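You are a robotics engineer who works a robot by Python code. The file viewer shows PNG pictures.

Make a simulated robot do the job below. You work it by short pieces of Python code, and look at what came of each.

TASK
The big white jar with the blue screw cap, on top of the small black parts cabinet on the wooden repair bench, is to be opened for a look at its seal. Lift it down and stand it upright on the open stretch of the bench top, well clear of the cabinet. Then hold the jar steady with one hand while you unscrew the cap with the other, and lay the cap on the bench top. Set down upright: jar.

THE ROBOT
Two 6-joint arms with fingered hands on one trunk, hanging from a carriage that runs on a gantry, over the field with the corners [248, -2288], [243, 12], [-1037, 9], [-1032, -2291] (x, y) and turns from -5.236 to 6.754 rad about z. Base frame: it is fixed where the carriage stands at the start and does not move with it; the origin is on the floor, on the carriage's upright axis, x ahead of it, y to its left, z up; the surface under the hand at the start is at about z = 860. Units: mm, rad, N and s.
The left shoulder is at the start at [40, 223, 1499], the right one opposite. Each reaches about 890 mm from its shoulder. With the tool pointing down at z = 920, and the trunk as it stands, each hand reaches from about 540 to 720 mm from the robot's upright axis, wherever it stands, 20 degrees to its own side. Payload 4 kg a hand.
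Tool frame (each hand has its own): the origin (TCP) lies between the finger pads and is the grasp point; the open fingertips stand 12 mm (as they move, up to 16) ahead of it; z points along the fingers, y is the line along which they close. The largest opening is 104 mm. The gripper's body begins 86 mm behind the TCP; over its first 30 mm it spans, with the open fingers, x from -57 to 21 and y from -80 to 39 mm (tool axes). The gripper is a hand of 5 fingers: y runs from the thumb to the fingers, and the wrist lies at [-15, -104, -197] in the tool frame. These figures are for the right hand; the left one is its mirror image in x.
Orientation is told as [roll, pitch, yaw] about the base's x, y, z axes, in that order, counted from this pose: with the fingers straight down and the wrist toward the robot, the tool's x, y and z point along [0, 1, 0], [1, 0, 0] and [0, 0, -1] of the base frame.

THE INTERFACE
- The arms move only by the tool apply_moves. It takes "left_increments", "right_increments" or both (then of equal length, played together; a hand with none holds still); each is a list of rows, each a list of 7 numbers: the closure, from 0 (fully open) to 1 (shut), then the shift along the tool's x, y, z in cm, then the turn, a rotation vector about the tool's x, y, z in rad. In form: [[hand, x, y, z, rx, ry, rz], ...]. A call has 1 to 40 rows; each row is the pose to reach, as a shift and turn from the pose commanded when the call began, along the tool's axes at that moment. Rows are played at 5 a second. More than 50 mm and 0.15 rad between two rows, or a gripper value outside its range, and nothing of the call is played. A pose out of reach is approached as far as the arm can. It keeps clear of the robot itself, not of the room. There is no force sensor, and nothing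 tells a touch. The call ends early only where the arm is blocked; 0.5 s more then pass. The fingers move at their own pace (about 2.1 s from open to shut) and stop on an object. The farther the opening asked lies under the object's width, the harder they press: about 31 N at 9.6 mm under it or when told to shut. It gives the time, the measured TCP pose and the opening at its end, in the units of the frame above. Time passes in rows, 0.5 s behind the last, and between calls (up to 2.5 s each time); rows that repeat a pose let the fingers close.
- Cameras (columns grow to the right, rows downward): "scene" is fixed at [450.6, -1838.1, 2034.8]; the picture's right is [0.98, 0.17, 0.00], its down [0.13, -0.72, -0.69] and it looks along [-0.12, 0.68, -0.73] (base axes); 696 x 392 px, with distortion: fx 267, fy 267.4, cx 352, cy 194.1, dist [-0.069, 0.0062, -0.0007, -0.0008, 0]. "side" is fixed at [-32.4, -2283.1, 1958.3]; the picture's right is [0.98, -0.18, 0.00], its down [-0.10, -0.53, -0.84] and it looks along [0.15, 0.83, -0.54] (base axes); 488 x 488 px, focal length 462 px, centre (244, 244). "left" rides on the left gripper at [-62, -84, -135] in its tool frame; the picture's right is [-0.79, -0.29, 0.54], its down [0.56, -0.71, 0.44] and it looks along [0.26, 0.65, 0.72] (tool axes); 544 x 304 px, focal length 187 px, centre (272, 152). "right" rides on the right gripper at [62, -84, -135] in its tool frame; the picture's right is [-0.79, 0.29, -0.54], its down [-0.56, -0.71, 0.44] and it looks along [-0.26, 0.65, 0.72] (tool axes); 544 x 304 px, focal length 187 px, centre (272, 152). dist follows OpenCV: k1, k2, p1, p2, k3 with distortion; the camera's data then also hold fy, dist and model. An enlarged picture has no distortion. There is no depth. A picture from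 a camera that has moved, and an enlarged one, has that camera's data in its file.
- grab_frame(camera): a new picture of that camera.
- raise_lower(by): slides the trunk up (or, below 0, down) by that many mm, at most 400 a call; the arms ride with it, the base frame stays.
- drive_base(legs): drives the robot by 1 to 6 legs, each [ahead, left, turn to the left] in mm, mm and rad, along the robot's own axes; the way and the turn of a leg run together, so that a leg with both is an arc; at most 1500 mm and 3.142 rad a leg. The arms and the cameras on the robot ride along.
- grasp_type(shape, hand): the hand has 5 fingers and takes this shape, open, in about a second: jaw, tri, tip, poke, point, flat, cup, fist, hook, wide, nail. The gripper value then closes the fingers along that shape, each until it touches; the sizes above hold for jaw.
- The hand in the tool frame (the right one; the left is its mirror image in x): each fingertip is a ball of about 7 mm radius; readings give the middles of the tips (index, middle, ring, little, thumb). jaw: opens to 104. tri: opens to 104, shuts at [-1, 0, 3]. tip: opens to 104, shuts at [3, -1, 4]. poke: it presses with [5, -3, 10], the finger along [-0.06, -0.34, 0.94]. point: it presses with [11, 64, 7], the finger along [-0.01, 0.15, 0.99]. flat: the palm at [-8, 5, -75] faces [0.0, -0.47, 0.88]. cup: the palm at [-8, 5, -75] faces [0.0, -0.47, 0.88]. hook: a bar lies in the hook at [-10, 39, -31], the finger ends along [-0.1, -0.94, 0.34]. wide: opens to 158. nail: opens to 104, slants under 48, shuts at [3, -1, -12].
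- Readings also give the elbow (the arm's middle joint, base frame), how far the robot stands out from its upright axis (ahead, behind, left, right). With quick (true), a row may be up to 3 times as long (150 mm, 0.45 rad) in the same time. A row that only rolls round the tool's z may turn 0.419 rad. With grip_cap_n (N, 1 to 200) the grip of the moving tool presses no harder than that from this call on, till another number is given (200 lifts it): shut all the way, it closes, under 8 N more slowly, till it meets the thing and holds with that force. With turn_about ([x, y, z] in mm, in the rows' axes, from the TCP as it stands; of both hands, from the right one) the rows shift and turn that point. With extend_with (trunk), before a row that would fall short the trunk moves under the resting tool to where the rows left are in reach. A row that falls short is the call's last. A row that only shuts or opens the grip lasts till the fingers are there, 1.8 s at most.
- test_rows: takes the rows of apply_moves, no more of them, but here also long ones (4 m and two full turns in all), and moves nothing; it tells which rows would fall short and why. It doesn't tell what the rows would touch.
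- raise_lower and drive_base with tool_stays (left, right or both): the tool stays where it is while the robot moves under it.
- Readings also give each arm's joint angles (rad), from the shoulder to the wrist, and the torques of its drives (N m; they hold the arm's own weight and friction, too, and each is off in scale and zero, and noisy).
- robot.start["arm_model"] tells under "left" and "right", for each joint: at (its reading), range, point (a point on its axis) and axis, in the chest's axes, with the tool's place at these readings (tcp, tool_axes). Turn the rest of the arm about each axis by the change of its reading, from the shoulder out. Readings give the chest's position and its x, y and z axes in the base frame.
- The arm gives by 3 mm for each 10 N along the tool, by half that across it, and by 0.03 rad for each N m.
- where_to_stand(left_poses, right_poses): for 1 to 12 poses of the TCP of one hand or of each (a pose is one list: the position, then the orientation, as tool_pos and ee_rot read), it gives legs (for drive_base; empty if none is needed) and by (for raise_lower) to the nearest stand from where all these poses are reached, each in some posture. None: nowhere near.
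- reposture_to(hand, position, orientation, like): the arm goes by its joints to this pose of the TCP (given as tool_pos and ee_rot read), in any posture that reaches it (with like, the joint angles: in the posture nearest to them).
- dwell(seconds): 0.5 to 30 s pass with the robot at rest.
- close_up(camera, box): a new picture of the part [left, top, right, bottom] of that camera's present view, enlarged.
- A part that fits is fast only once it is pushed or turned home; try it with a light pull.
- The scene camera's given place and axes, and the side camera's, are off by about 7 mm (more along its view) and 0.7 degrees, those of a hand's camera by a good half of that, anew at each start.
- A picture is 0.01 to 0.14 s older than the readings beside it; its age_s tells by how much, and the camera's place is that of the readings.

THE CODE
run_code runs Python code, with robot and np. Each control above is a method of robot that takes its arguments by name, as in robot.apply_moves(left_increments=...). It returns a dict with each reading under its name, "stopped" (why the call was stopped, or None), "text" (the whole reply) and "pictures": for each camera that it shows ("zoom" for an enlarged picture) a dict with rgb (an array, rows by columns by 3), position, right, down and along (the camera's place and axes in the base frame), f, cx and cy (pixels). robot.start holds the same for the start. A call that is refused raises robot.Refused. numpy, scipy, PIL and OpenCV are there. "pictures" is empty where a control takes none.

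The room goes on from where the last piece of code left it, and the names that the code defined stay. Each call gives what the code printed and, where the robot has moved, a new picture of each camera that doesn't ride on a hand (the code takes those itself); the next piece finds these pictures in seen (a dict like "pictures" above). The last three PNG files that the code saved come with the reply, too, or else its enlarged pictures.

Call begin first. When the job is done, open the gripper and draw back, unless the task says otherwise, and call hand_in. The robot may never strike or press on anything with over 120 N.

Request:
begin()

```text
The code runs in /workdir/runs/start0.
t: 0.0
left_tool_pos: [485.9, 385.4, 1416.0]
left_ee_rot: [0.001, -0.002, -0.001]
left_grip_width: 103.8
left_shape: jaw
left_fingertips: [[-11.4, 57.8, 3.1], [9.9, 58.5, 3.4], [31.1, 58.8, 0.5], [54.2, 54.8, -17.6], [-0.5, -59.0, 1.9]]
left_joint angles: [-0.086, 2.222, 0.0, 2.231, 1.478, -0.635, 0.963]
left_joint torques: [9.77, 11.08, -0.48, -4.93, -1.02, 0.49, 0.06]
left_elbow: [88.5, 496.6, 1703.0]
right_tool_pos: [310.3, -325.7, 1478.4]
right_ee_rot: [-0.001, 0.0, 0.0]
right_grip_width: 103.5
right_shape: jaw
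right_fingertips: [[11.5, 57.6, 2.2], [-9.6, 59.5, 4.2], [-30.9, 59.7, 0.3], [-55.2, 54.9, -18.4], [-0.5, -59.7, 1.2]]
right_joint angles: [0.808, 1.543, 0.0, 2.286, -1.485, 1.712, -2.417]
right_joint torques: [6.73, 8.61, 0.52, -3.86, 0.19, -0.46, 0.01]
right_elbow: [71.2, -568.3, 1511.9]
trunk travel left (down, up): [-672.0, 128.0]
robot x, y, heading: [1.1, 1.9, 0.004]
stands out: [563.0, 94.0, 578.0, 637.0]
chest position: [-0.0, -1.0, 1498.0]
chest axes: [[1.0, 0.0, 0.0], [0.0, 1.0, 0.0], [0.0, 0.0, 1.0]]
at 0 s; pictures: scene, side
```

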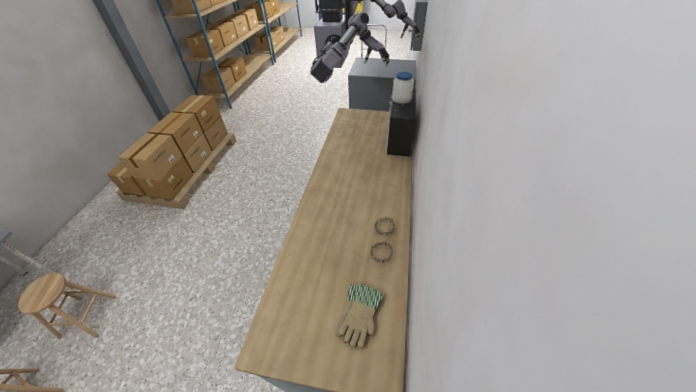

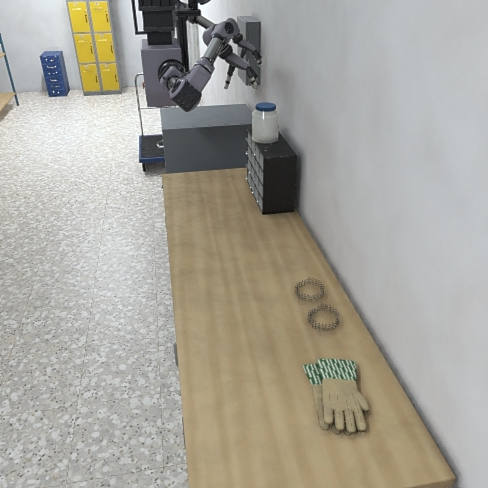

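```python
from PIL import Image
import json
print(robot.start.keys())
print(json.dumps(robot.start['arm_model'],default=lambda o:o.tolist()))
def save(p,name,scale=1):
    im=Image.fromarray(np.array(p['rgb']).astype(np.uint8))
    if scale!=1: im=im.resize((int(im.width*scale),int(im.height*scale)),Image.LANCZOS)
    im.save(name)
def info(p):
    return {k:(np.round(v,4).tolist() if not isinstance(v,(str,type(None))) else v) for k,v in p.items() if k!='rgb'}
for c in ['scene','side']:
    print(c,info(robot.start['pictures'][c]))
r=robot.grab_frame(camera='right'); pr=r['pictures']['right']; print(info(pr)); save(pr,'r.png',2)
r=robot.grab_frame(camera='left'); pl=r['pictures']['left']; print(info(pl)); save(pl,'l.png',2)
r=robot.close_up(camera='side',box=[205,85,335,215]); z1=r['pictures']['zoom']; print(info(z1)); save(z1,'z1.png')
```

```text
dict_keys(['stopped', 'text', 't', 'left_tool_pos', 'left_ee_rot', 'left_grip_width', 'left_shape', 'left_fingertips', 'left_joint angles', 'left_joint torques', 'left_elbow', 'right_tool_pos', 'right_ee_rot', 'right_grip_width', 'right_shape', 'right_fingertips', 'right_joint angles', 'right_joint torques', 'right_elbow', 'trunk travel left (down, up)', 'robot x, y, heading', 'stands out', 'chest position', 'chest axes', 'pictures', 'arm_model'])
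{"left": {"at": [-0.08622, 2.22163, 0.0, 2.23053, 1.47847, -0.63565, 0.9629], "range": [[-1.15192, 2.96706], [-0.40143, 2.56563], [0.0, 0.0], [0.03491, 2.51327], [-2.86234, 2.86234], [-2.00713, 2.00713], [-3.00197, 3.00197]], "point": [[40.0, 152.4, 0.0], [40.0, 223.0, 0.0], [45.4, 305.1, 62.3], [88.1, 496.8, 205.1], [182.5, 467.6, 174.7], [382.1, 400.9, 113.6], [415.3, 400.9, 69.8]], "axis": [[0.0, -1.0, 0.0], [0.9963, 0.0, -0.0862], [0.0, 0.0, 0.0], [-0.0686, 0.6058, -0.7927], [-0.7552, 0.4876, 0.438], [-0.6554, -0.5702, -0.4953], [-0.6029, -0.0001, 0.7978]], "slides": [false, false, false, false, false, false, false], "tcp": [486.8, 386.0, -83.5], "tool_axes": [[0.0009, 1.0, 0.0008], [1.0, -0.0009, 0.0013], [0.0013, 0.0008, -1.0]]}, "right": {"at": [0.80861, 1.542, 0.0, 2.28586, -1.48493, 1.71234, -2.41815], "range": [[-1.15192, 2.96706], [-0.40143, 2.56563], [0.0, 0.0], [0.03491, 2.51327], [-2.86234, 2.86234], [-2.00713, 2.00713], [-3.00197, 3.00197]], "point": [[40.0, -152.3, 0.0], [40.0, -223.0, 0.0], [42.2, -326.2, -2.0], [68.1, -567.0, 15.1], [132.4, -525.0, 84.2], [206.0, -340.5, 176.8], [239.1, -340.5, 132.8]], "axis": [[0.0, -1.0, 0.0], [-0.6905, 0.0, -0.7233], [0.0, 0.0, 0.0], [-0.723, -0.0288, 0.6902], [0.5077, 0.6554, 0.5592], [-0.5287, 0.7495, -0.3984], [0.6018, 0.0, -0.7987]], "slides": [false, false, false, false, false, false, false], "tcp": [310.4, -325.5, -20.5], "tool_axes": [[0.0, 1.0, 0.0], [1.0, 0.0, -0.0001], [-0.0001, 0.0, -1.0]]}}
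scene {'position': [450.6, -1838.1, 2034.8], 'right': [0.985, 0.1726, 0.0], 'down': [0.1256, -0.7167, -0.686], 'along': [-0.1184, 0.6757, -0.7276], 'f': 267.0, 'cx': 352.0, 'cy': 194.1, 'fy': 267.4, 'dist': [-0.069, 0.0062, -0.0007, -0.0008, 0.0], 'model': 'radial', 'age_s': 0.037}
side {'position': [-32.4, -2283.1, 1958.3], 'right': [0.9835, -0.1811, 0.0], 'down': [-0.0976, -0.5304, -0.8421], 'along': [0.1525, 0.8282, -0.5393], 'f': 462.4, 'cx': 244.0, 'cy': 244.0, 'age_s': 0.04}
{'position': [226.3, -264.3, 1615.1], 'right': [0.2902, -0.7886, 0.5421], 'down': [-0.7066, -0.5586, -0.4344], 'along': [0.6455, -0.2569, -0.7193], 'f': 187.0, 'cx': 272.0, 'cy': 152.0, 'age_s': 0.029}
{'position': [402.4, 324.2, 1551.0], 'right': [-0.2884, -0.788, -0.5441], 'down': [-0.7041, 0.5596, -0.4372], 'along': [0.649, 0.257, -0.7162], 'f': 187.0, 'cx': 272.0, 'cy': 152.0, 'age_s': 0.023}
{'position': [-32.4, -2283.1, 1958.3], 'right': [0.9835, -0.1811, 0.0], 'down': [-0.0976, -0.5304, -0.8421], 'along': [0.1525, 0.8282, -0.5393], 'f': 1735.9, 'cx': 146.4, 'cy': 596.9, 'age_s': 0.04}
at 0 s; pictures: r.png, l.png, z1.png
```

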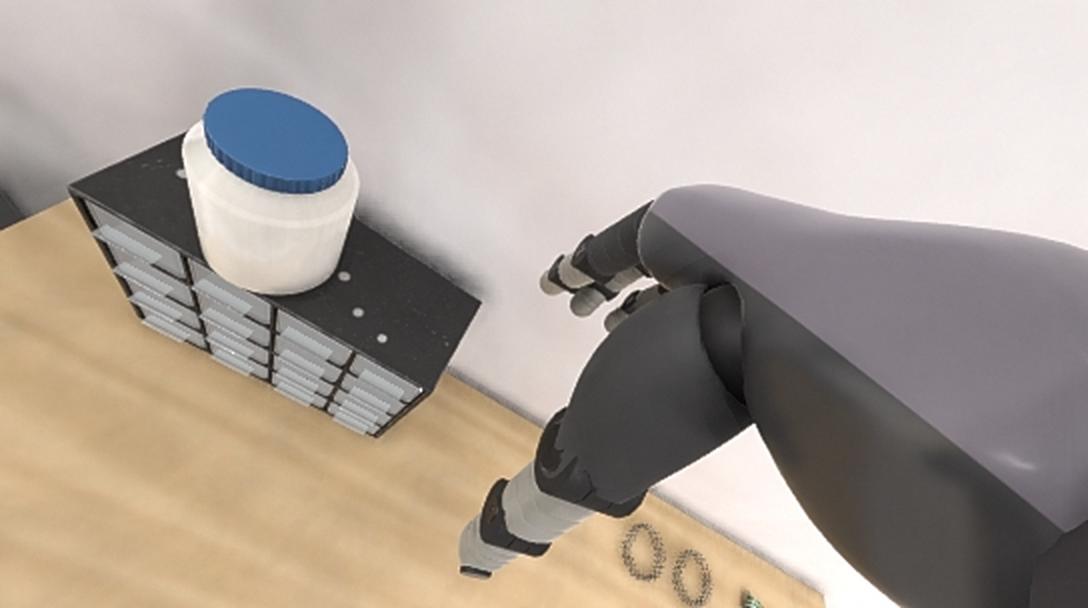

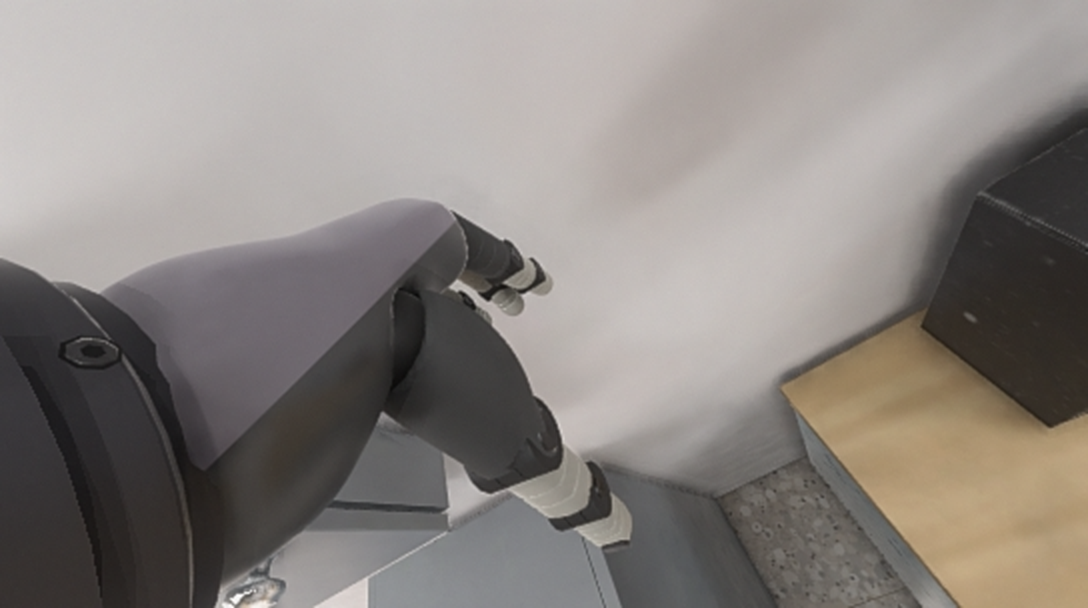

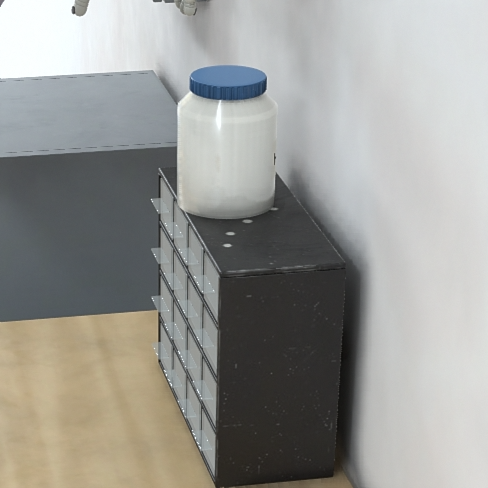

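```python
def zoom(cam,box,name,scale=1):
    z=robot.close_up(camera=cam,box=box)['pictures']['zoom']; save(z,name,scale); return z
zr=zoom('right',[20,20,260,230],'zr.png',2); print(info(zr),zr['rgb'].shape)
zs=zoom('scene',[355,55,445,165],'zs.png',2); print(info(zs),zs['rgb'].shape)
zd=zoom('side',[225,90,310,175],'zd.png',2); print(info(zd),zd['rgb'].shape)
```

```text
{'position': [226.3, -264.3, 1615.1], 'right': [0.2902, -0.7886, 0.5421], 'down': [-0.7066, -0.5586, -0.4344], 'along': [0.6455, -0.2569, -0.7193], 'f': 270.7, 'cx': 393.8, 'cy': 191.1, 'age_s': 0.029} (304, 544, 3)
{'position': [450.6, -1838.1, 2034.8], 'right': [0.985, 0.1726, 0.0], 'down': [0.1256, -0.7167, -0.686], 'along': [-0.1184, 0.6757, -0.7276], 'f': 915.0, 'cx': 178.7, 'cy': 489.0, 'age_s': 0.037} (390, 696, 3)
{'position': [-32.4, -2283.1, 1958.3], 'right': [0.9835, -0.1811, 0.0], 'down': [-0.0976, -0.5304, -0.8421], 'along': [0.1525, 0.8282, -0.5393], 'f': 2654.8, 'cx': 109.1, 'cy': 884.1, 'age_s': 0.04} (488, 488, 3)
at 0 s; pictures: zr.png, zs.png, zd.png
```

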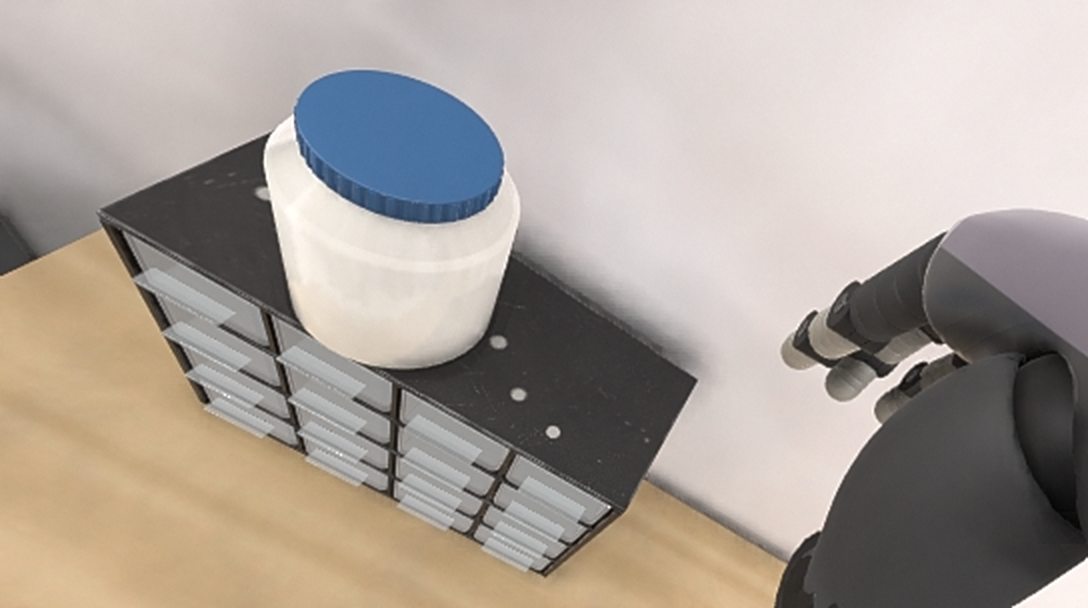

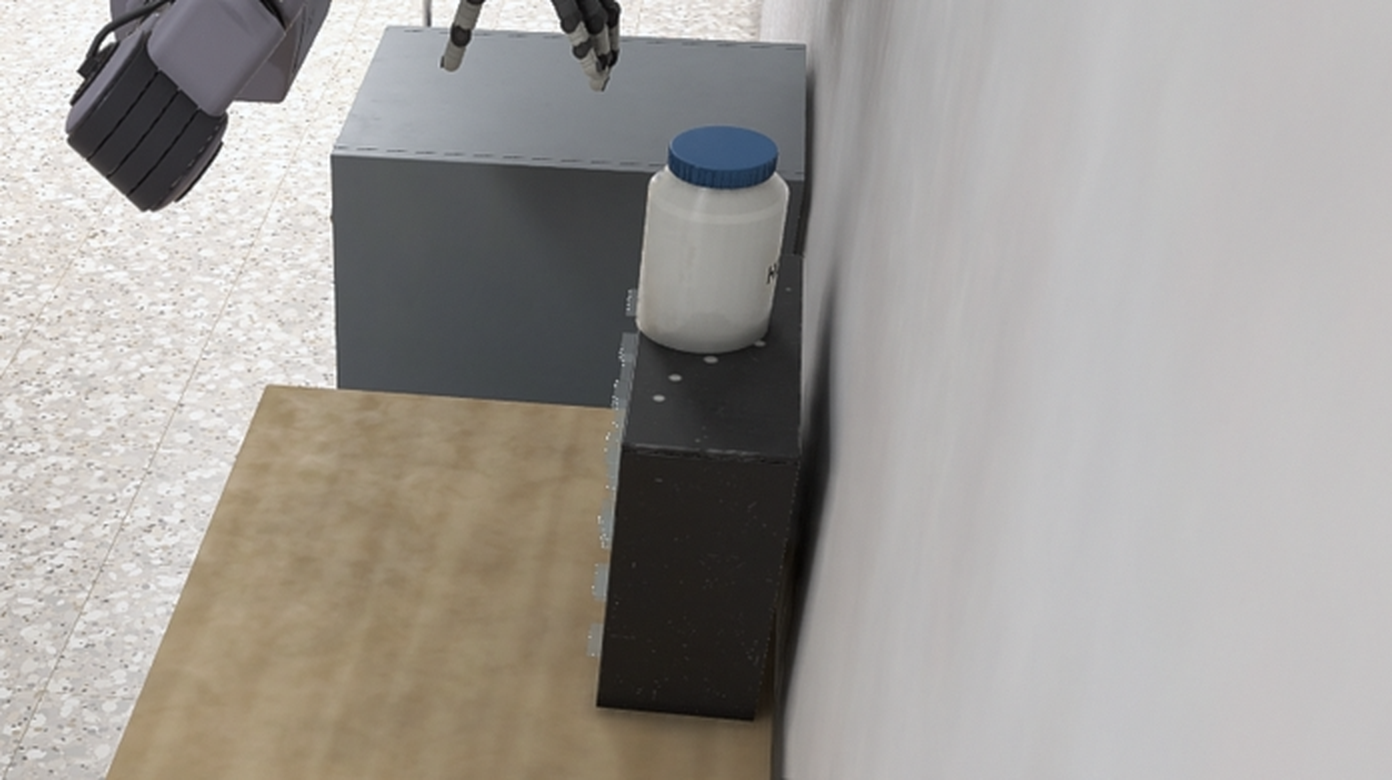

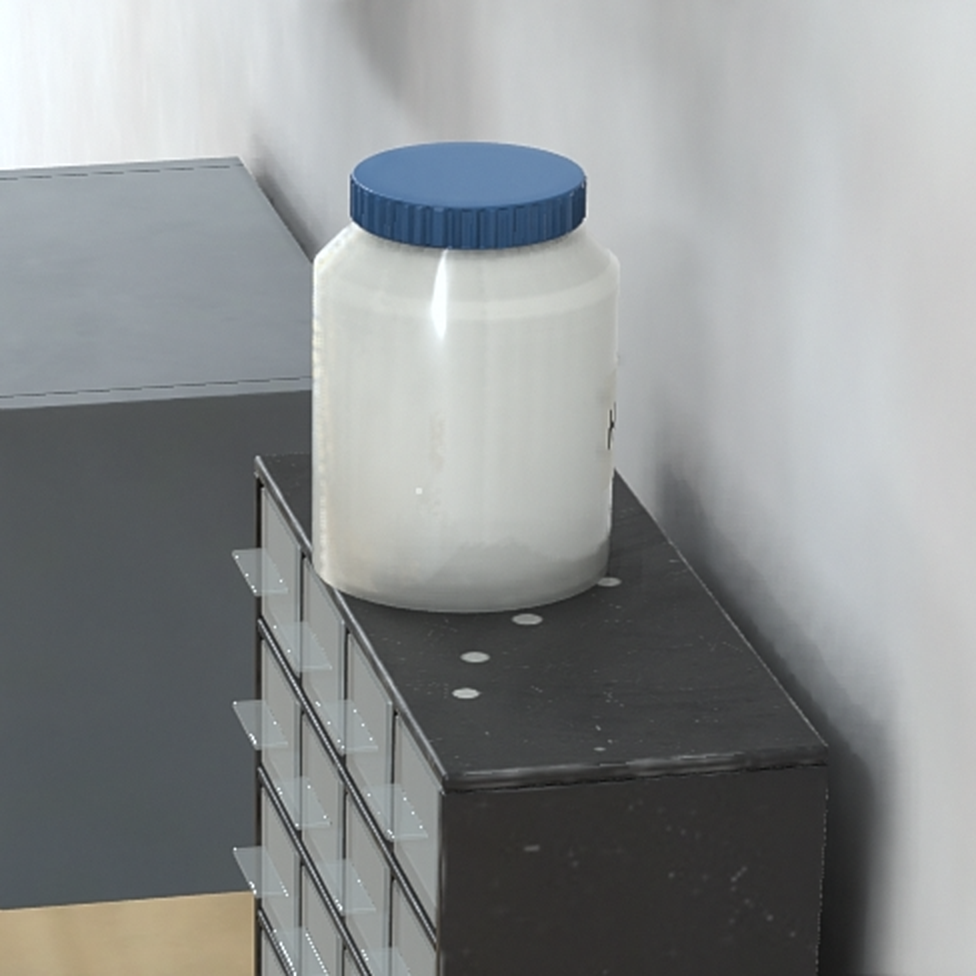

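```python
import cv2
from scipy.spatial.transform import Rotation as Rot
from scipy.optimize import least_squares
np.set_printoptions(precision=3,suppress=True,linewidth=170)
def ray(p,u,v,s=1):
    u=(u+.5)/s-.5 if s!=1 else u; v=(v+.5)/s-.5 if s!=1 else v
    x=(u-p['cx'])/p['f']; y=(v-p['cy'])/p.get('fy',p['f'])
    if 'dist' in p and p['dist'] is not None:
        x,y=cv2.undistortPoints(np.array([[[x,y]]],float),np.eye(3),np.array(p['dist'],float))[0,0]
    d=np.array(p['right'])*x+np.array(p['down'])*y+np.array(p['along'])
    return np.array(p['position'],float),d/np.linalg.norm(d)
def tri(*rs):
    A=np.zeros((3,3));b=np.zeros(3)
    for o,d in rs:
        M=np.eye(3)-np.outer(d,d);A+=M;b+=M@o
    x=np.linalg.solve(A,b)
    return x,np.array([np.linalg.norm(np.cross(x-o,d)) for o,d in rs])
def onz(r,z):
    o,d=r; return o+d*(z-o[2])/d[2]
def proj(p,X,s=1):
    X=np.atleast_2d(X)-np.array(p['position'])
    a=X@np.array(p['along']); x=X@np.array(p['right'])/a; y=X@np.array(p['down'])/a
    if 'dist' in p and p['dist'] is not None:
        k1,k2,p1,p2,k3=p['dist']; r2=x*x+y*y; k=1+k1*r2+k2*r2**2+k3*r2**3
        x,y=x*k+2*p1*x*y+p2*(r2+2*x*x), y*k+p1*(r2+2*y*y)+2*p2*x*y
    return (np.c_[x*p['f']+p['cx'],y*p.get('fy',p['f'])+p['cy']]+.5)*s-.5
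pts={'captop':[(398,136),(723,148),(468,174)],
'spot1':[(553,432),(658,398),(465,693)],
'spot2':[(518,394),(675,377),(474,657)],
'spot3':[(498,342),(710,359),(527,619)],
'cabFR':[(625,508),(622,447),(444,780)],
'cabBR':[(697,379),(799,455),(828,752)]}
for k,v in pts.items():
    print(k,tri(ray(zr,*v[0],2),ray(zs,*v[1],2),ray(zd,*v[2],2)), tri(ray(zr,*v[0],2),ray(zd,*v[2],2))[0],tri(ray(zr,*v[0],2),ray(zs,*v[1],2))[0])
print('cabFL',tri(ray(zr,99,212,2),ray(zd,257,457,2)))
print('cabFRbottom',tri(ray(zr,545,575,2),ray(zs,597,706,2),ray(z1,217,487)))
ps=robot.start['pictures']['scene'];pd=robot.start['pictures']['side']
print('bench corner',tri(ray(zs,267,385,2),ray(pd,163,174)))
print('ring',tri(ray(ps,385,227),ray(pd,310,290),ray(pr,643,552,2)))
print('ring',tri(ray(ps,381,252),ray(pd,324,317),ray(pr,692,578,2)))
```

```text
captop (array([ 482.431,  -73.71 , 1315.987]), array([6.199, 9.725, 3.866])) [ 480.633  -75.35  1311.538] [ 481.528  -75.523 1319.789]
spot1 (array([ 447.362, -245.203, 1152.59 ]), array([ 8.955, 12.458,  4.441])) [ 443.206 -248.106 1148.034] [ 447.018 -245.864 1157.352]
spot2 (array([ 460.991, -202.919, 1151.786]), array([ 8.851, 12.845,  4.807])) [ 456.917 -205.745 1146.915] [ 460.609 -204.017 1156.989]
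spot3 (array([ 493.262, -161.887, 1151.219]), array([ 8.502, 12.478,  4.71 ])) [ 489.685 -164.487 1146.204] [ 492.59  -163.254 1156.382]
cabFR (array([ 420.373, -332.178, 1150.876]), array([ 7.697, 11.618,  4.597])) [ 415.995 -335.229 1147.197] [ 420.841 -332.356 1155.04 ]
cabBR (array([ 579.069, -330.587, 1153.26 ]), array([ 7.713, 13.754,  6.793])) [ 575.927 -334.136 1147.184] [ 578.435 -330.572 1159.092]
cabFL (array([ 417.167,   81.416, 1139.42 ]), array([4.055, 4.055]))
cabFRbottom (array([ 421.108, -330.456,  852.57 ]), array([14.416, 16.137,  4.281]))
bench corner (array([-47.376, 318.888, 821.064]), array([2.506, 2.506]))
ring (array([ 460.943, -976.909,  875.729]), array([17.923,  2.479, 16.847]))
ring (array([  459.053, -1135.505,   880.197]), array([14.31 ,  3.401, 15.408]))
at 0 s; pictures: none, as the robot has not moved
```

```python
AM=robot.start['arm_model']
R0=np.array([[0,1,0],[1,0,0],[0,0,-1.]]).T
def rpy2R(r): return Rot.from_euler('xyz',r).as_matrix()@R0
def R2rpy(R): return Rot.from_matrix(R@R0.T).as_euler('xyz')
def rv(v): return Rot.from_rotvec(v).as_matrix()
def Rz(a): return rv([0,0,a])
JI=[0,1,3,4,5,6]
def fk(h,q,full=False):
    m=AM[h];R=np.eye(3);t=np.zeros(3);P=[]
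    for i in range(7):
        p=np.array(m['point'][i]);P.append(R@p+t)
        if i==2: continue
        a=np.array(m['axis'][i]);a=a/np.linalg.norm(a)
        Ri=rv(a*(q[i]-m['at'][i])); t=R@(p-Ri@p)+t; R=R@Ri
    T=Rot.from_matrix(np.array(m['tool_axes']).T).as_matrix()
    o=(R@np.array(m['tcp'])+t,R@T)
    return o+(np.array(P),) if full else o
def lim(h): 
    r=np.array(AM[h]['range']);return r[JI,0],r[JI,1]
def q7(x): return np.array([x[0],x[1],0,x[2],x[3],x[4],x[5]])
def ik(h,p,R,q0):
    lo,hi=lim(h)
    def f(x):
        a,B=fk(h,q7(x));return np.r_[(a-p)/300,Rot.from_matrix(B@R.T).as_rotvec()]
    s=least_squares(f,np.clip(np.array(q0)[JI],lo+1e-3,hi-1e-3),bounds=(lo,hi),max_nfev=40)
    return q7(s.x),np.linalg.norm(s.fun),min((s.x-lo).min(),(hi-s.x).min())
def ikall(h,p,R,n=16):
    lo,hi=lim(h);out=[];rng=np.random.default_rng(0)
    for i in range(n):
        q,e,m=ik(h,p,R,q7(rng.uniform(lo,hi)))
        if e<1e-3 and not any(np.abs(q-o[0]).max()<.05 for o in out): out.append((q,m))
    return out
S=robot.start
for h in ['left','right']:
    print(fk(h,S[h+'_joint angles'],True))
    print(fk(h,np.zeros(7),True))
z=zoom('side',[110,0,280,170],'a.png',2)
z=zoom('scene',[290,0,450,90],'b.png',2)
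print(robot.close_up(camera='side',box=[110,0,280,170])['text'])
```

```text
(array([486.812, 385.766, -83.365]), array([[ 0.002,  1.   ,  0.002],
       [ 1.   , -0.002,  0.001],
       [ 0.001,  0.002, -1.   ]]), array([[ 40.   , 152.4  ,   0.   ],
       [ 40.   , 223.   ,   0.   ],
       [ 45.389, 305.077,  62.331],
       [ 88.064, 496.723, 205.211],
       [182.45 , 467.495, 174.796],
       [382.019, 400.715, 113.682],
       [415.243, 400.696,  69.9  ]]))
(array([   4.473,  270.642, -873.392]), array([[ 0.   ,  0.799, -0.602],
       [ 1.   , -0.   , -0.   ],
       [-0.   , -0.602, -0.799]]), array([[  40.   ,  152.4  ,    0.   ],
       [  40.   ,  223.   ,    0.   ],
       [  40.001,  223.01 , -103.203],
       [  70.212,  222.983, -344.141],
       [  39.914,  223.041, -442.986],
       [  39.793,  285.546, -653.022],
       [  39.842,  285.607, -707.983]]))
(array([ 310.365, -325.61 ,  -20.577]), array([[ 0.001,  1.   , -0.   ],
       [ 1.   , -0.001,  0.   ],
       [ 0.   , -0.   , -1.   ]]), array([[  40.   , -152.3  ,    0.   ],
       [  40.   , -223.   ,    0.   ],
       [  42.124, -326.203,   -1.93 ],
       [  67.861, -567.01 ,   15.321],
       [ 132.229, -524.995,   84.348],
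       [ 206.003, -340.468,  176.754],
       [ 239.09 , -340.514,  132.744]]))
(array([   4.859, -270.514, -873.425]), array([[-0.   ,  0.799, -0.602],
       [ 1.   , -0.   , -0.   ],
       [-0.   , -0.602, -0.799]]), array([[  40.   , -152.3  ,    0.   ],
       [  40.   , -223.   ,    0.   ],
       [  40.071, -223.   , -103.243],
       [  70.32 , -223.01 , -344.143],
       [  40.161, -223.003, -442.954],
       [  40.133, -285.481, -653.023],
       [  40.165, -285.51 , -708.083]]))
2.87 times; it has an f, cx and cy of its own
at 0 s; pictures: a.png, b.png
```

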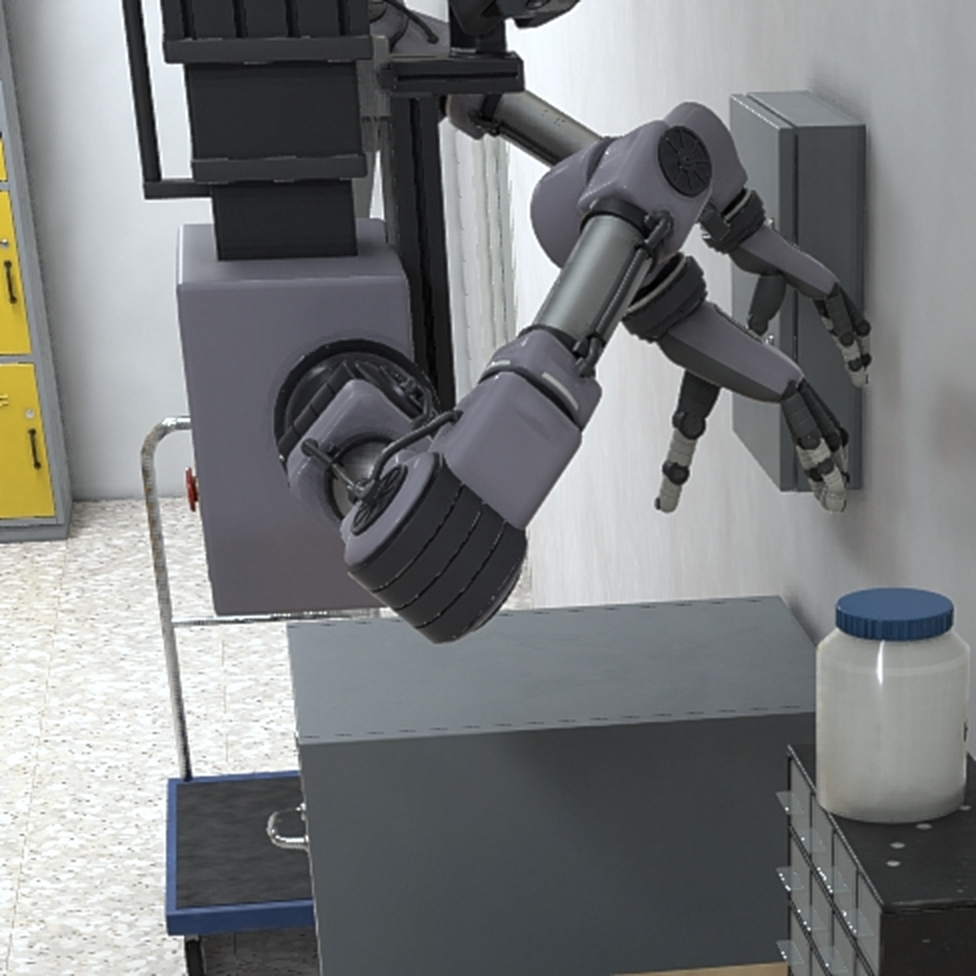

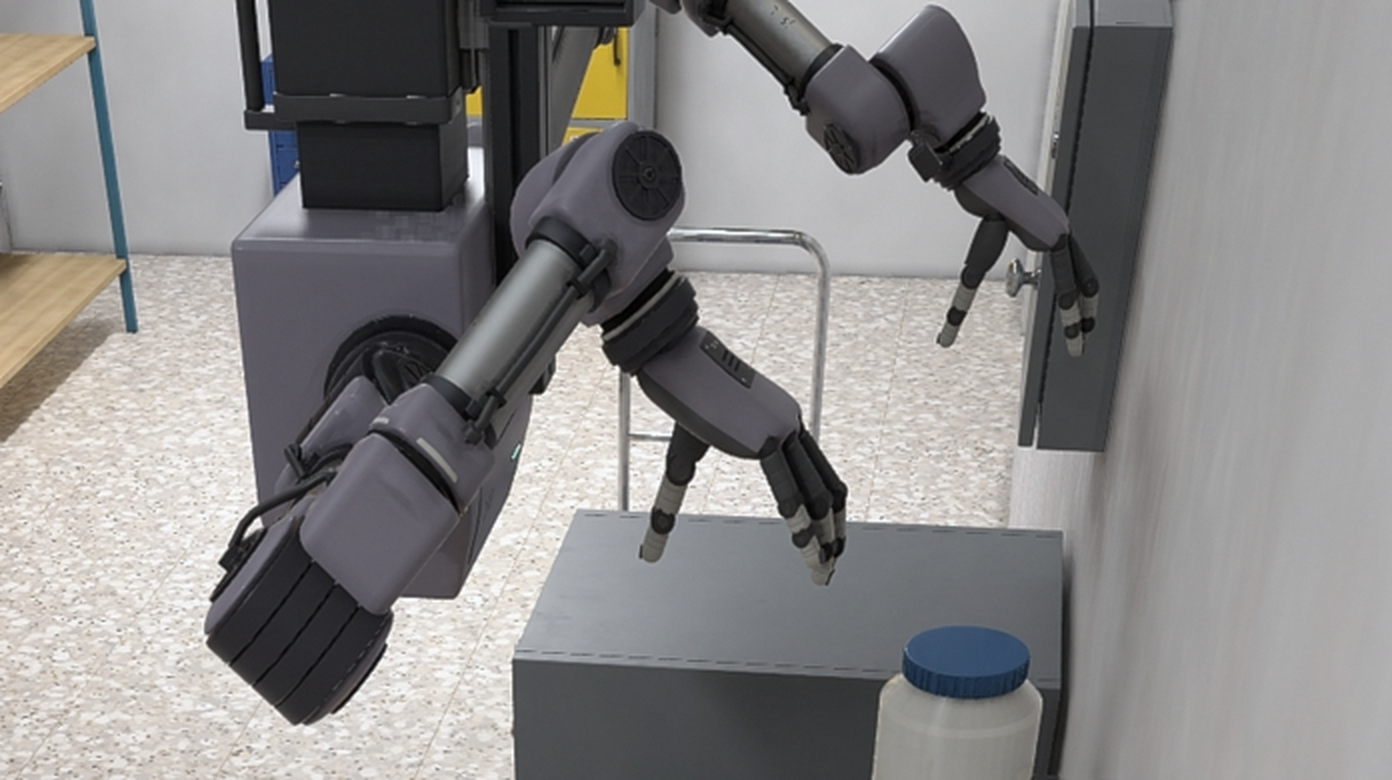

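```python
def show(r,hs=('left','right')):
    global S
    S=r
    print('t',r['t'],'stopped',r['stopped'],'| base',r.get('robot x, y, heading'),'chest',r.get('chest position'))
    for h in hs:
        print(' ',h,r[h+'_tool_pos'],r[h+'_ee_rot'],'w',r[h+'_grip_width'],'q',r[h+'_joint angles'])
    return r
views={}
def snap(cam,key,scale=2,name=None):
    p=robot.grab_frame(camera=cam)['pictures'][cam];views[key]=p;save(p,name or key+'.png',scale);return p
views['r0']=pr;views['l0']=pl
r=show(robot.drive_base(legs=[[-300,0,0]]));print(r['text'])
r=show(robot.grasp_type(shape='wide',hand='left'))
r=show(robot.grasp_type(shape='wide',hand='right'))
print(r['text'])
snap('right','r1');snap('left','l1')
```

```text
t 2.2 stopped None | base [-307.4, -1.7, 0.008] chest [-306.9, -1.7, 1499.5]
  left [177.5, 387.6, 1416.0] [0.0, -0.002, 0.005] w 103.8 q [-0.086, 2.222, 0.0, 2.231, 1.478, -0.635, 0.963]
  right [6.6, -324.9, 1477.6] [0.002, -0.001, 0.006] w 103.4 q [0.808, 1.541, 0.0, 2.286, -1.485, 1.712, -2.417]
t: 2.2
left_tool_pos: [177.5, 387.6, 1416.0]
left_ee_rot: [0.0, -0.002, 0.005]
left_grip_width: 103.8
left_shape: jaw
left_fingertips: [[-11.4, 57.8, 3.1], [9.9, 58.5, 3.4], [31.1, 58.8, 0.5], [54.2, 54.8, -17.6], [-0.5, -59.0, 1.9]]
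left_joint angles: [-0.086, 2.222, 0.0, 2.231, 1.478, -0.635, 0.963]
left_joint torques: [9.17, 11.62, -0.35, -5.2, -0.93, 0.55, -0.01]
left_elbow: [-220.8, 498.8, 1704.1]
right_tool_pos: [6.6, -324.9, 1477.6]
right_ee_rot: [0.002, -0.001, 0.006]
right_grip_width: 103.4
right_shape: jaw
right_fingertips: [[11.5, 57.6, 2.2], [-9.6, 59.5, 4.2], [-30.9, 59.7, 0.3], [-55.2, 54.9, -18.4], [-0.5, -59.7, 1.2]]
right_joint angles: [0.808, 1.541, 0.0, 2.286, -1.485, 1.712, -2.417]
right_joint torques: [6.03, 8.12, 0.63, -3.93, 0.23, -0.41, 0.0]
right_elbow: [-236.5, -565.4, 1513.5]
trunk travel left (down, up): [-672.0, 128.0]
robot x, y, heading: [-307.4, -1.7, 0.008]
stands out: [563.0, 94.0, 578.0, 637.0]
chest position: [-306.9, -1.7, 1499.5]
chest axes: [[1.0, 0.0061, 0.0], [-0.0061, 1.0, 0.0], [0.0, 0.0, 1.0]]
t 3.1 stopped None | base [-307.9, -1.7, 0.008] chest [-308.1, -0.7, 1499.3]
  left [176.2, 387.6, 1415.9] [0.002, -0.002, 0.005] w 154.3 q [-0.086, 2.222, 0.0, 2.231, 1.478, -0.635, 0.963]
  right [6.1, -325.0, 1477.5] [0.002, -0.001, 0.006] w 103.4 q [0.808, 1.543, 0.0, 2.286, -1.485, 1.712, -2.417]
t 4.0 stopped None | base [-307.8, -1.7, 0.008] chest [-308.0, -0.7, 1499.3]
  left [176.2, 387.6, 1415.8] [0.0, -0.002, 0.005] w 157.5 q [-0.086, 2.222, 0.0, 2.231, 1.478, -0.635, 0.963]
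  right [6.1, -325.0, 1477.5] [0.002, -0.001, 0.006] w 154.1 q [0.808, 1.543, 0.0, 2.286, -1.485, 1.712, -2.419]
t: 4.0
left_tool_pos: [176.2, 387.6, 1415.8]
left_ee_rot: [0.0, -0.002, 0.005]
left_grip_width: 157.5
left_shape: wide
left_fingertips: [[-13.5, 85.1, -17.1], [10.4, 86.1, -16.1], [33.5, 86.2, -20.2], [60.5, 77.8, -39.8], [-0.2, -84.6, -14.4]]
left_joint angles: [-0.086, 2.222, 0.0, 2.231, 1.478, -0.635, 0.963]
left_joint torques: [9.71, 11.13, -0.45, -4.99, -1.03, 0.52, 0.06]
left_elbow: [-220.8, 498.8, 1704.1]
right_tool_pos: [6.1, -325.0, 1477.5]
right_ee_rot: [0.002, -0.001, 0.006]
right_grip_width: 154.1
right_shape: wide
right_fingertips: [[14.4, 83.8, -15.8], [-10.4, 84.9, -15.3], [-34.9, 82.5, -16.0], [-58.1, 74.1, -33.5], [0.2, -83.4, -14.1]]
right_joint angles: [0.808, 1.543, 0.0, 2.286, -1.485, 1.712, -2.419]
right_joint torques: [6.77, 8.45, 0.47, -3.4, 0.14, -0.47, 0.01]
right_elbow: [-236.5, -565.4, 1513.5]
trunk travel left (down, up): [-672.0, 128.0]
robot x, y, heading: [-307.8, -1.7, 0.008]
stands out: [586.0, 94.0, 578.0, 637.0]
chest position: [-308.0, -0.7, 1499.3]
chest axes: [[1.0, 0.0061, 0.0], [-0.0061, 1.0, 0.0], [0.0, 0.0, 1.0]]
at 4 s; pictures: scene, side, r1.png, l1.png
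```

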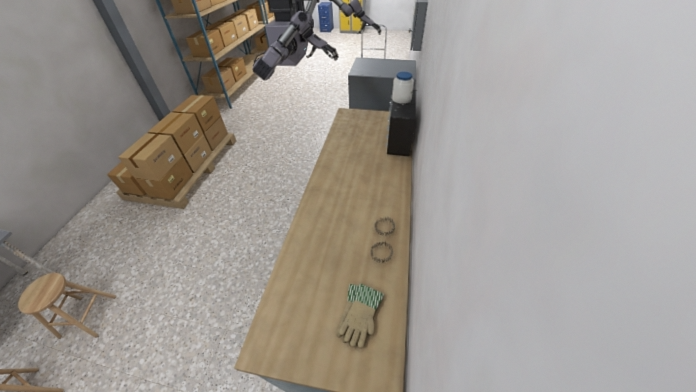

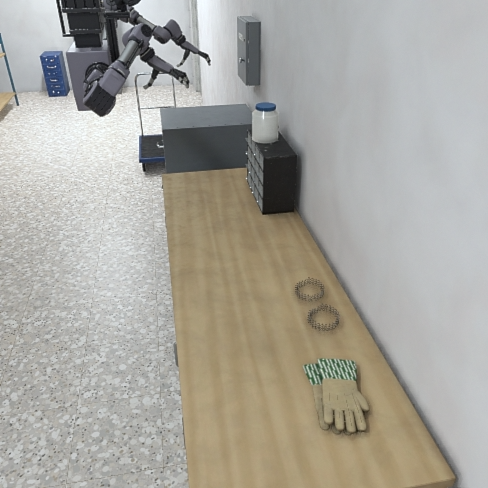

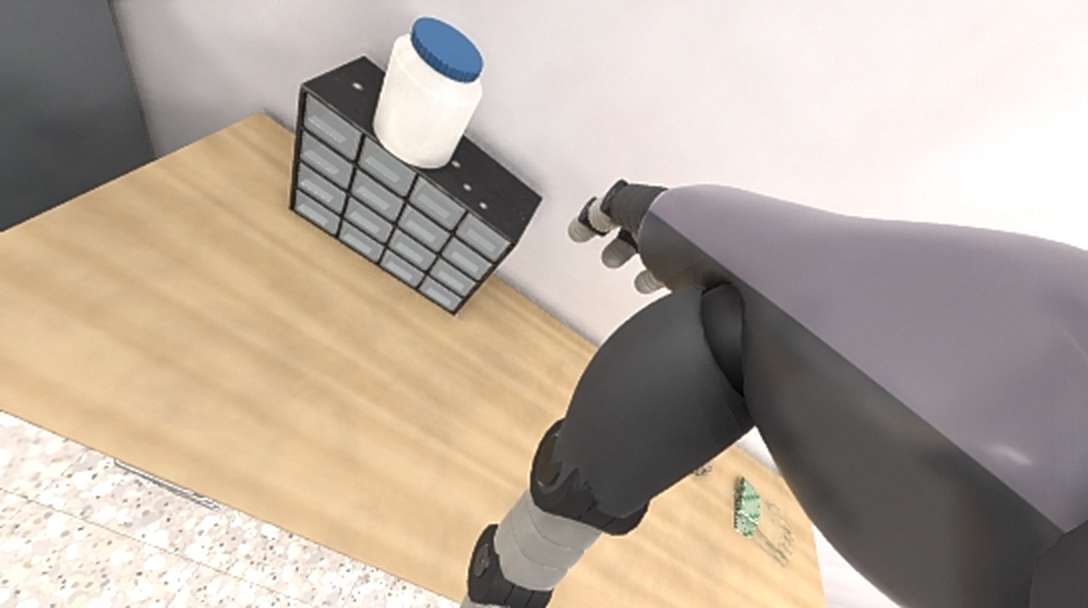

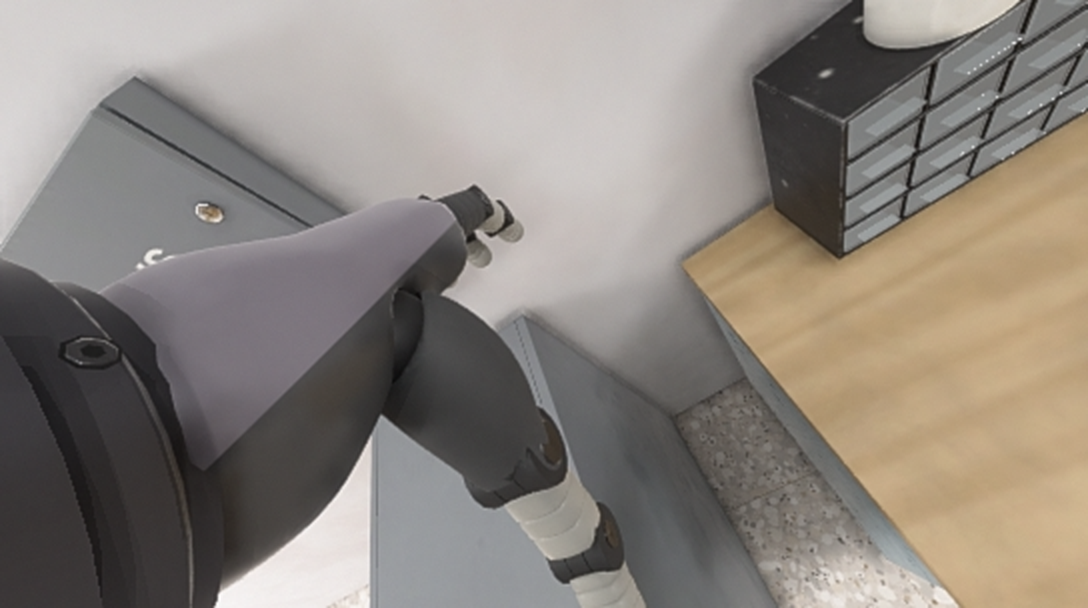

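```python
def pose(h,r=None):
    r=r or S
    return np.array(r[h+'_tool_pos'],float),rpy2R(r[h+'_ee_rot'])
def zoom_at(cam,X,half,name,scale=2):
    p=robot.start['pictures'][cam] if cam in('scene','side') else robot.grab_frame(camera=cam)['pictures'][cam]
    u,v=proj(p,X)[0];H,W=p['rgb'].shape[:2];hx=half*W/H
    u=np.clip(u,hx,W-hx);v=np.clip(v,half,H-half)
    return zoom(cam,[float(u-hx),float(v-half),float(u+hx),float(v+half)],name,scale)
hz=[]
for g in [0,.1,.2,.3,.4,.5]:
    r=robot.apply_moves(right_increments=[[g,0,0,0,0,0,0]]*3);S=r
    print(g,r['right_grip_width'],r['right_fingertips'])
    if g in(0,.2,.4):
        p,R=pose('right');hz.append(zoom_at('side',p+R@[0,-15,-60],32,'h%d.png'%int(g*10),2))
r=show(robot.apply_moves(right_increments=[[0,0,0,0,0,0,0]]*3))
```

```text
0 155.8 [[13.9, 84.8, -16.9], [-9.9, 85.8, -16.6], [-34.3, 87.2, -19.8], [-60.6, 77.9, -39.8], [0.4, -85.6, -15.2]]
0.1 141.0 [[12.9, 77.0, -9.6], [-9.4, 78.1, -9.3], [-32.6, 78.4, -12.9], [-58.8, 71.7, -32.1], [0.3, -79.1, -9.8]]
0.2 127.0 [[11.5, 69.4, -4.0], [-10.6, 70.7, -3.0], [-31.9, 70.4, -7.2], [-57.4, 64.2, -26.6], [-0.6, -71.3, -4.2]]
0.3 110.7 [[10.9, 60.5, 1.9], [-10.1, 62.4, 2.4], [-30.6, 61.8, -1.2], [-55.8, 57.6, -20.0], [0.2, -61.6, 0.4]]
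0.4 93.7 [[11.1, 53.3, 4.1], [-9.1, 54.5, 3.1], [-30.9, 54.1, -0.9], [-53.6, 50.7, -16.7], [0.1, -56.4, 3.1]]
0.5 77.6 [[10.0, 47.0, 3.8], [-10.4, 46.7, 4.0], [-30.0, 46.8, 0.6], [-53.7, 45.7, -13.7], [-0.3, -48.0, 3.0]]
t 14.3 stopped None | base [-307.8, -1.7, 0.008] chest [-308.0, -0.7, 1499.3]
  left [176.2, 387.6, 1415.8] [0.0, -0.002, 0.005] w 157.5 q [-0.086, 2.222, 0.0, 2.231, 1.478, -0.635, 0.963]
  right [6.1, -325.0, 1477.5] [0.002, -0.001, 0.006] w 156.9 q [0.808, 1.543, 0.0, 2.286, -1.485, 1.712, -2.417]
at 14 s; pictures: scene, side, h0.png, h2.png, h4.png
```

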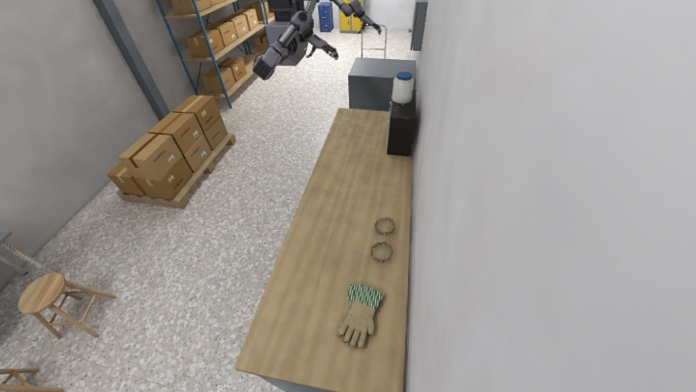

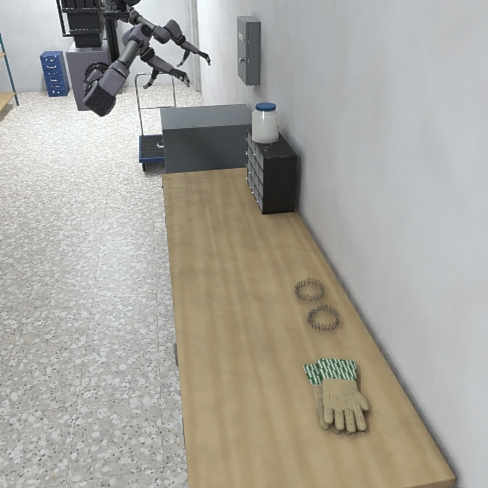

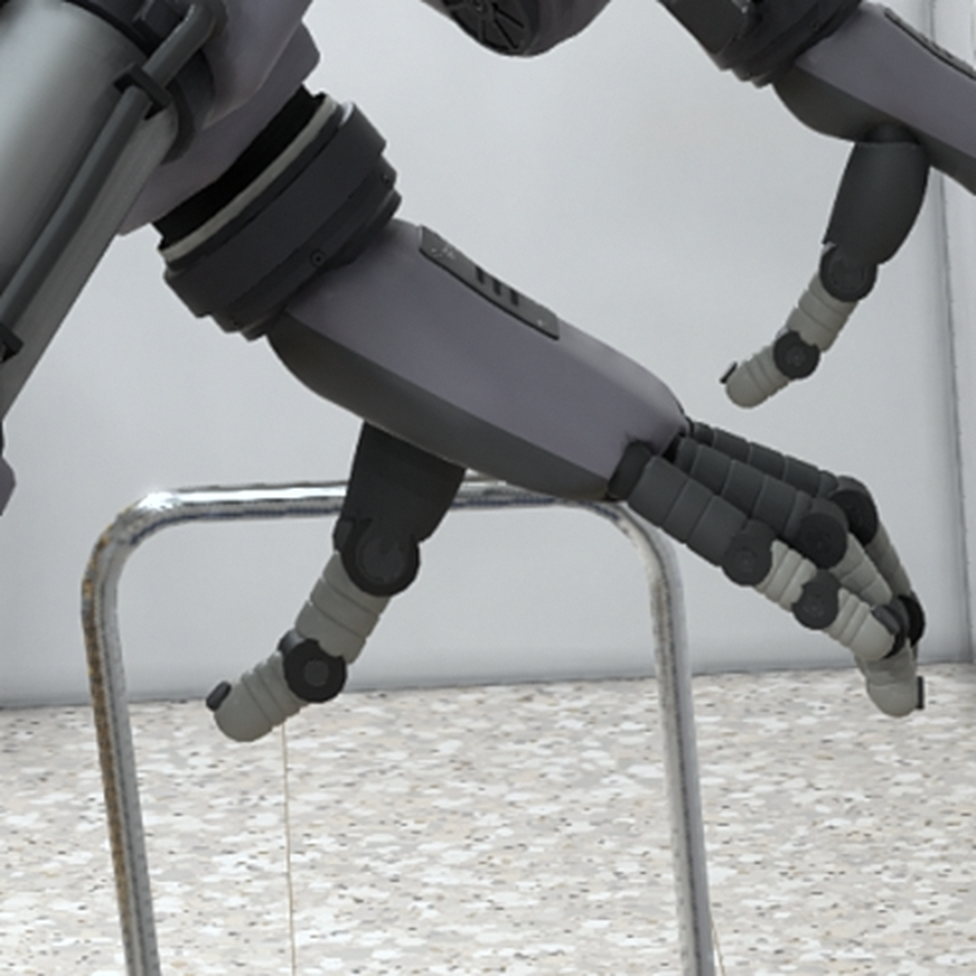

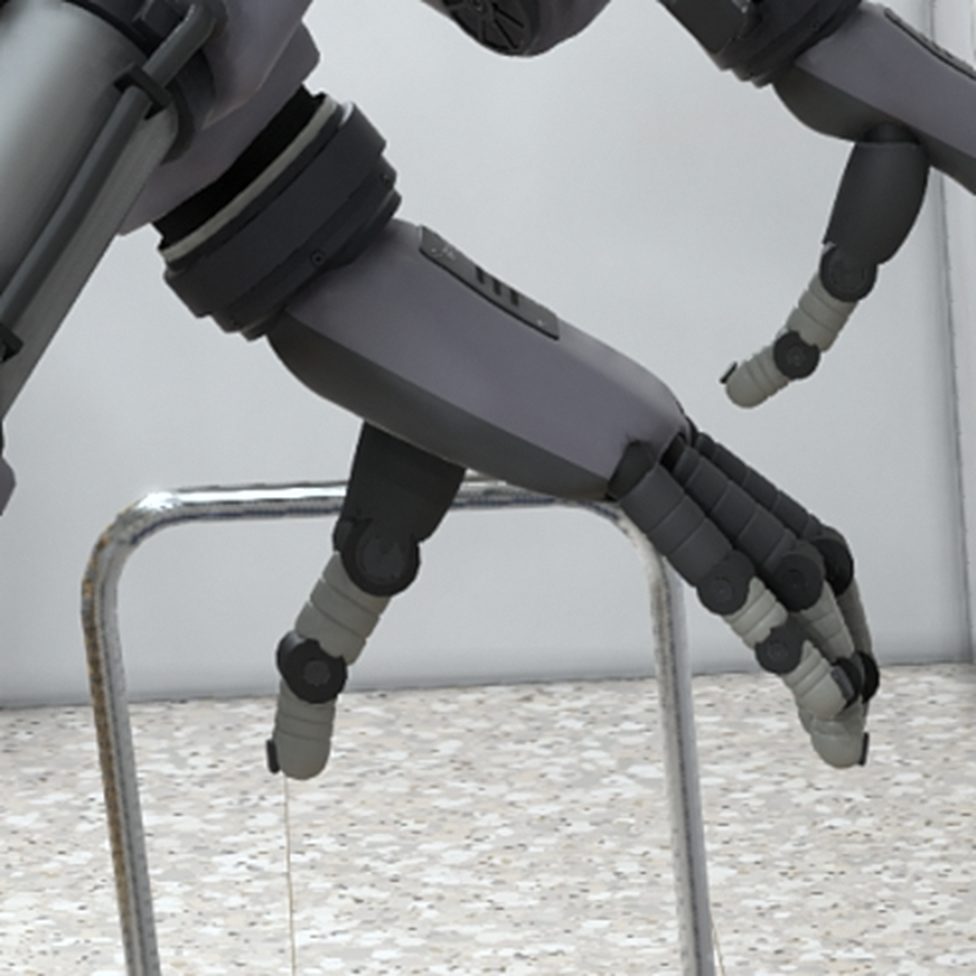

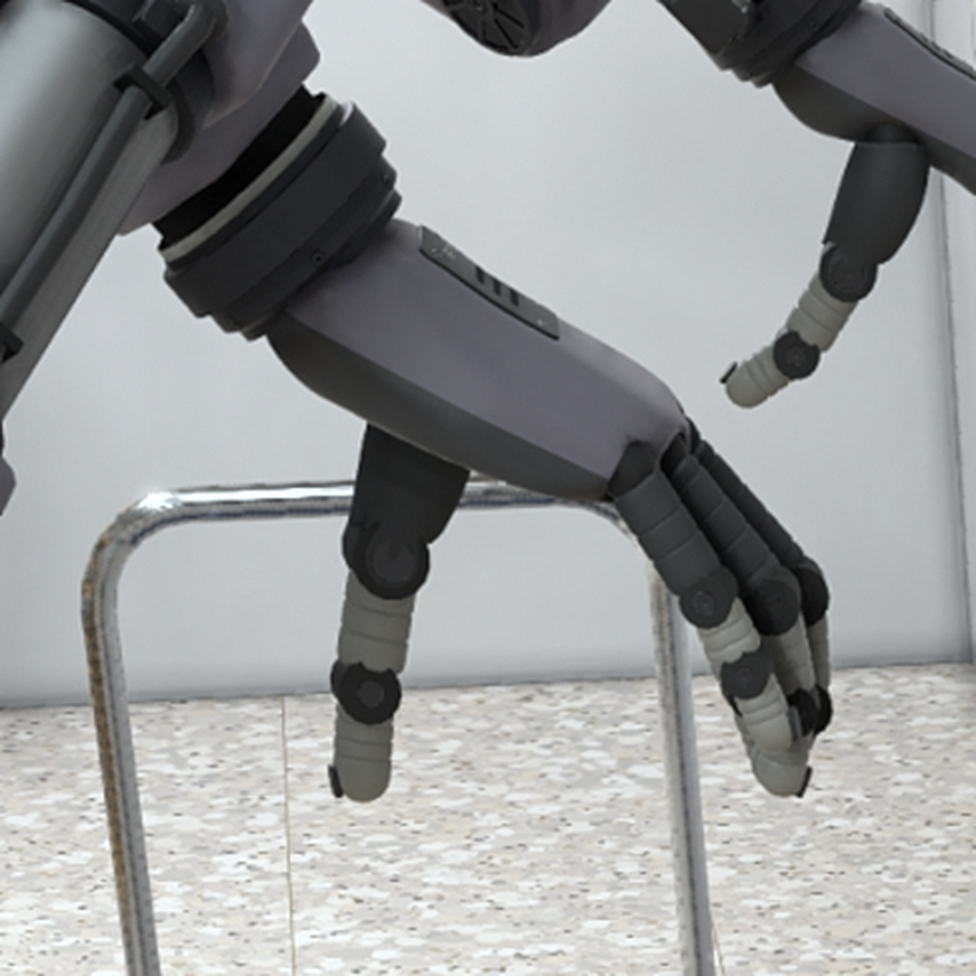

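```python
def Rside(h,az,tilt=0):
    # tool z horizontal toward azimuth az, index finger up; tilt>0 = fingers lean down
    z=np.array([1.,0,0]); y=np.array([0,-1.,0]) if h=='right' else np.array([0,1.,0])
    R=np.c_[np.cross(y,z),y,z]
    return Rz(az)@rv([0,tilt,0])@R
def Rdown(yaw): return Rz(yaw)@R0
import time
t0=time.time()
for dx in [450,550,650]:
  for dy in [0,100]:
    for dz in [-250,-400]:
        out=[]
        for az in [-90,-70,-50,-30,0]:
            s=ikall('left',np.array([dx,dy,dz]),Rside('left',np.radians(az)),6)
            if s:
                q,m=max(s,key=lambda a:a[1]);P=fk('left',q,True)[2]
                out.append('%d:m%.2f el%s'%(az,m,np.round(P[3]).astype(int)))
        print(dx,dy,dz,out)
print(time.time()-t0)
```

```text
450 0 -250 ['-90:m0.16 el[  37  140 -335]', '-70:m0.02 el[ -20  136 -329]']
450 0 -400 ['-90:m0.31 el[  31  192 -344]', '-70:m0.14 el[ -14  135 -330]']
450 100 -250 ['-90:m0.32 el[  31  317 -332]', '-70:m0.17 el[ -25  203 -339]', '-50:m0.34 el[ -60  206 -330]']
450 100 -400 ['-90:m0.63 el[  33  299 -337]', '-70:m0.48 el[ -29  251 -337]', '-50:m0.24 el[ -66  167 -324]']
550 0 -250 ['-90:m0.24 el[ 131  167 -328]', '-70:m0.10 el[  82  162 -337]']
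550 0 -400 ['-90:m0.34 el[ 134  201 -332]', '-70:m0.19 el[  72  150 -336]', '-50:m0.00 el[  36   89 -318]']
550 100 -250 ['-90:m0.59 el[ 129  288 -327]', '-70:m0.36 el[  76  208 -343]', '-50:m0.41 el[  45  227 -345]']
550 100 -400 ['-90:m0.57 el[ 136  282 -327]', '-70:m0.46 el[  70  243 -344]', '-50:m0.24 el[  30  167 -341]', '-30:m0.10 el[  28  172 -342]']
650 0 -250 ['-90:m0.30 el[ 225  188 -290]', '-70:m0.10 el[ 167  120 -304]', '-50:m0.12 el[ 139  127 -317]']
650 0 -400 ['-90:m0.37 el[ 260  213 -266]', '-70:m0.26 el[ 180  173 -312]', '-50:m0.11 el[ 139  124 -316]', '-30:m0.10 el[ 153  121 -310]']
650 100 -250 ['-90:m0.54 el[ 225  272 -288]', '-70:m0.38 el[ 170  215 -320]', '-50:m0.38 el[ 141  217 -330]', '-30:m0.14 el[ 120  163 -331]']
650 100 -400 ['-90:m0.54 el[ 266  271 -257]', '-70:m0.46 el[ 177  244 -316]', '-50:m0.29 el[ 132  185 -331]', '-30:m0.16 el[ 134  182 -330]', '0:m0.07 el[ 191  111 -290]']
40.63882517814636
at 14 s; pictures: none, as the robot has not moved
```

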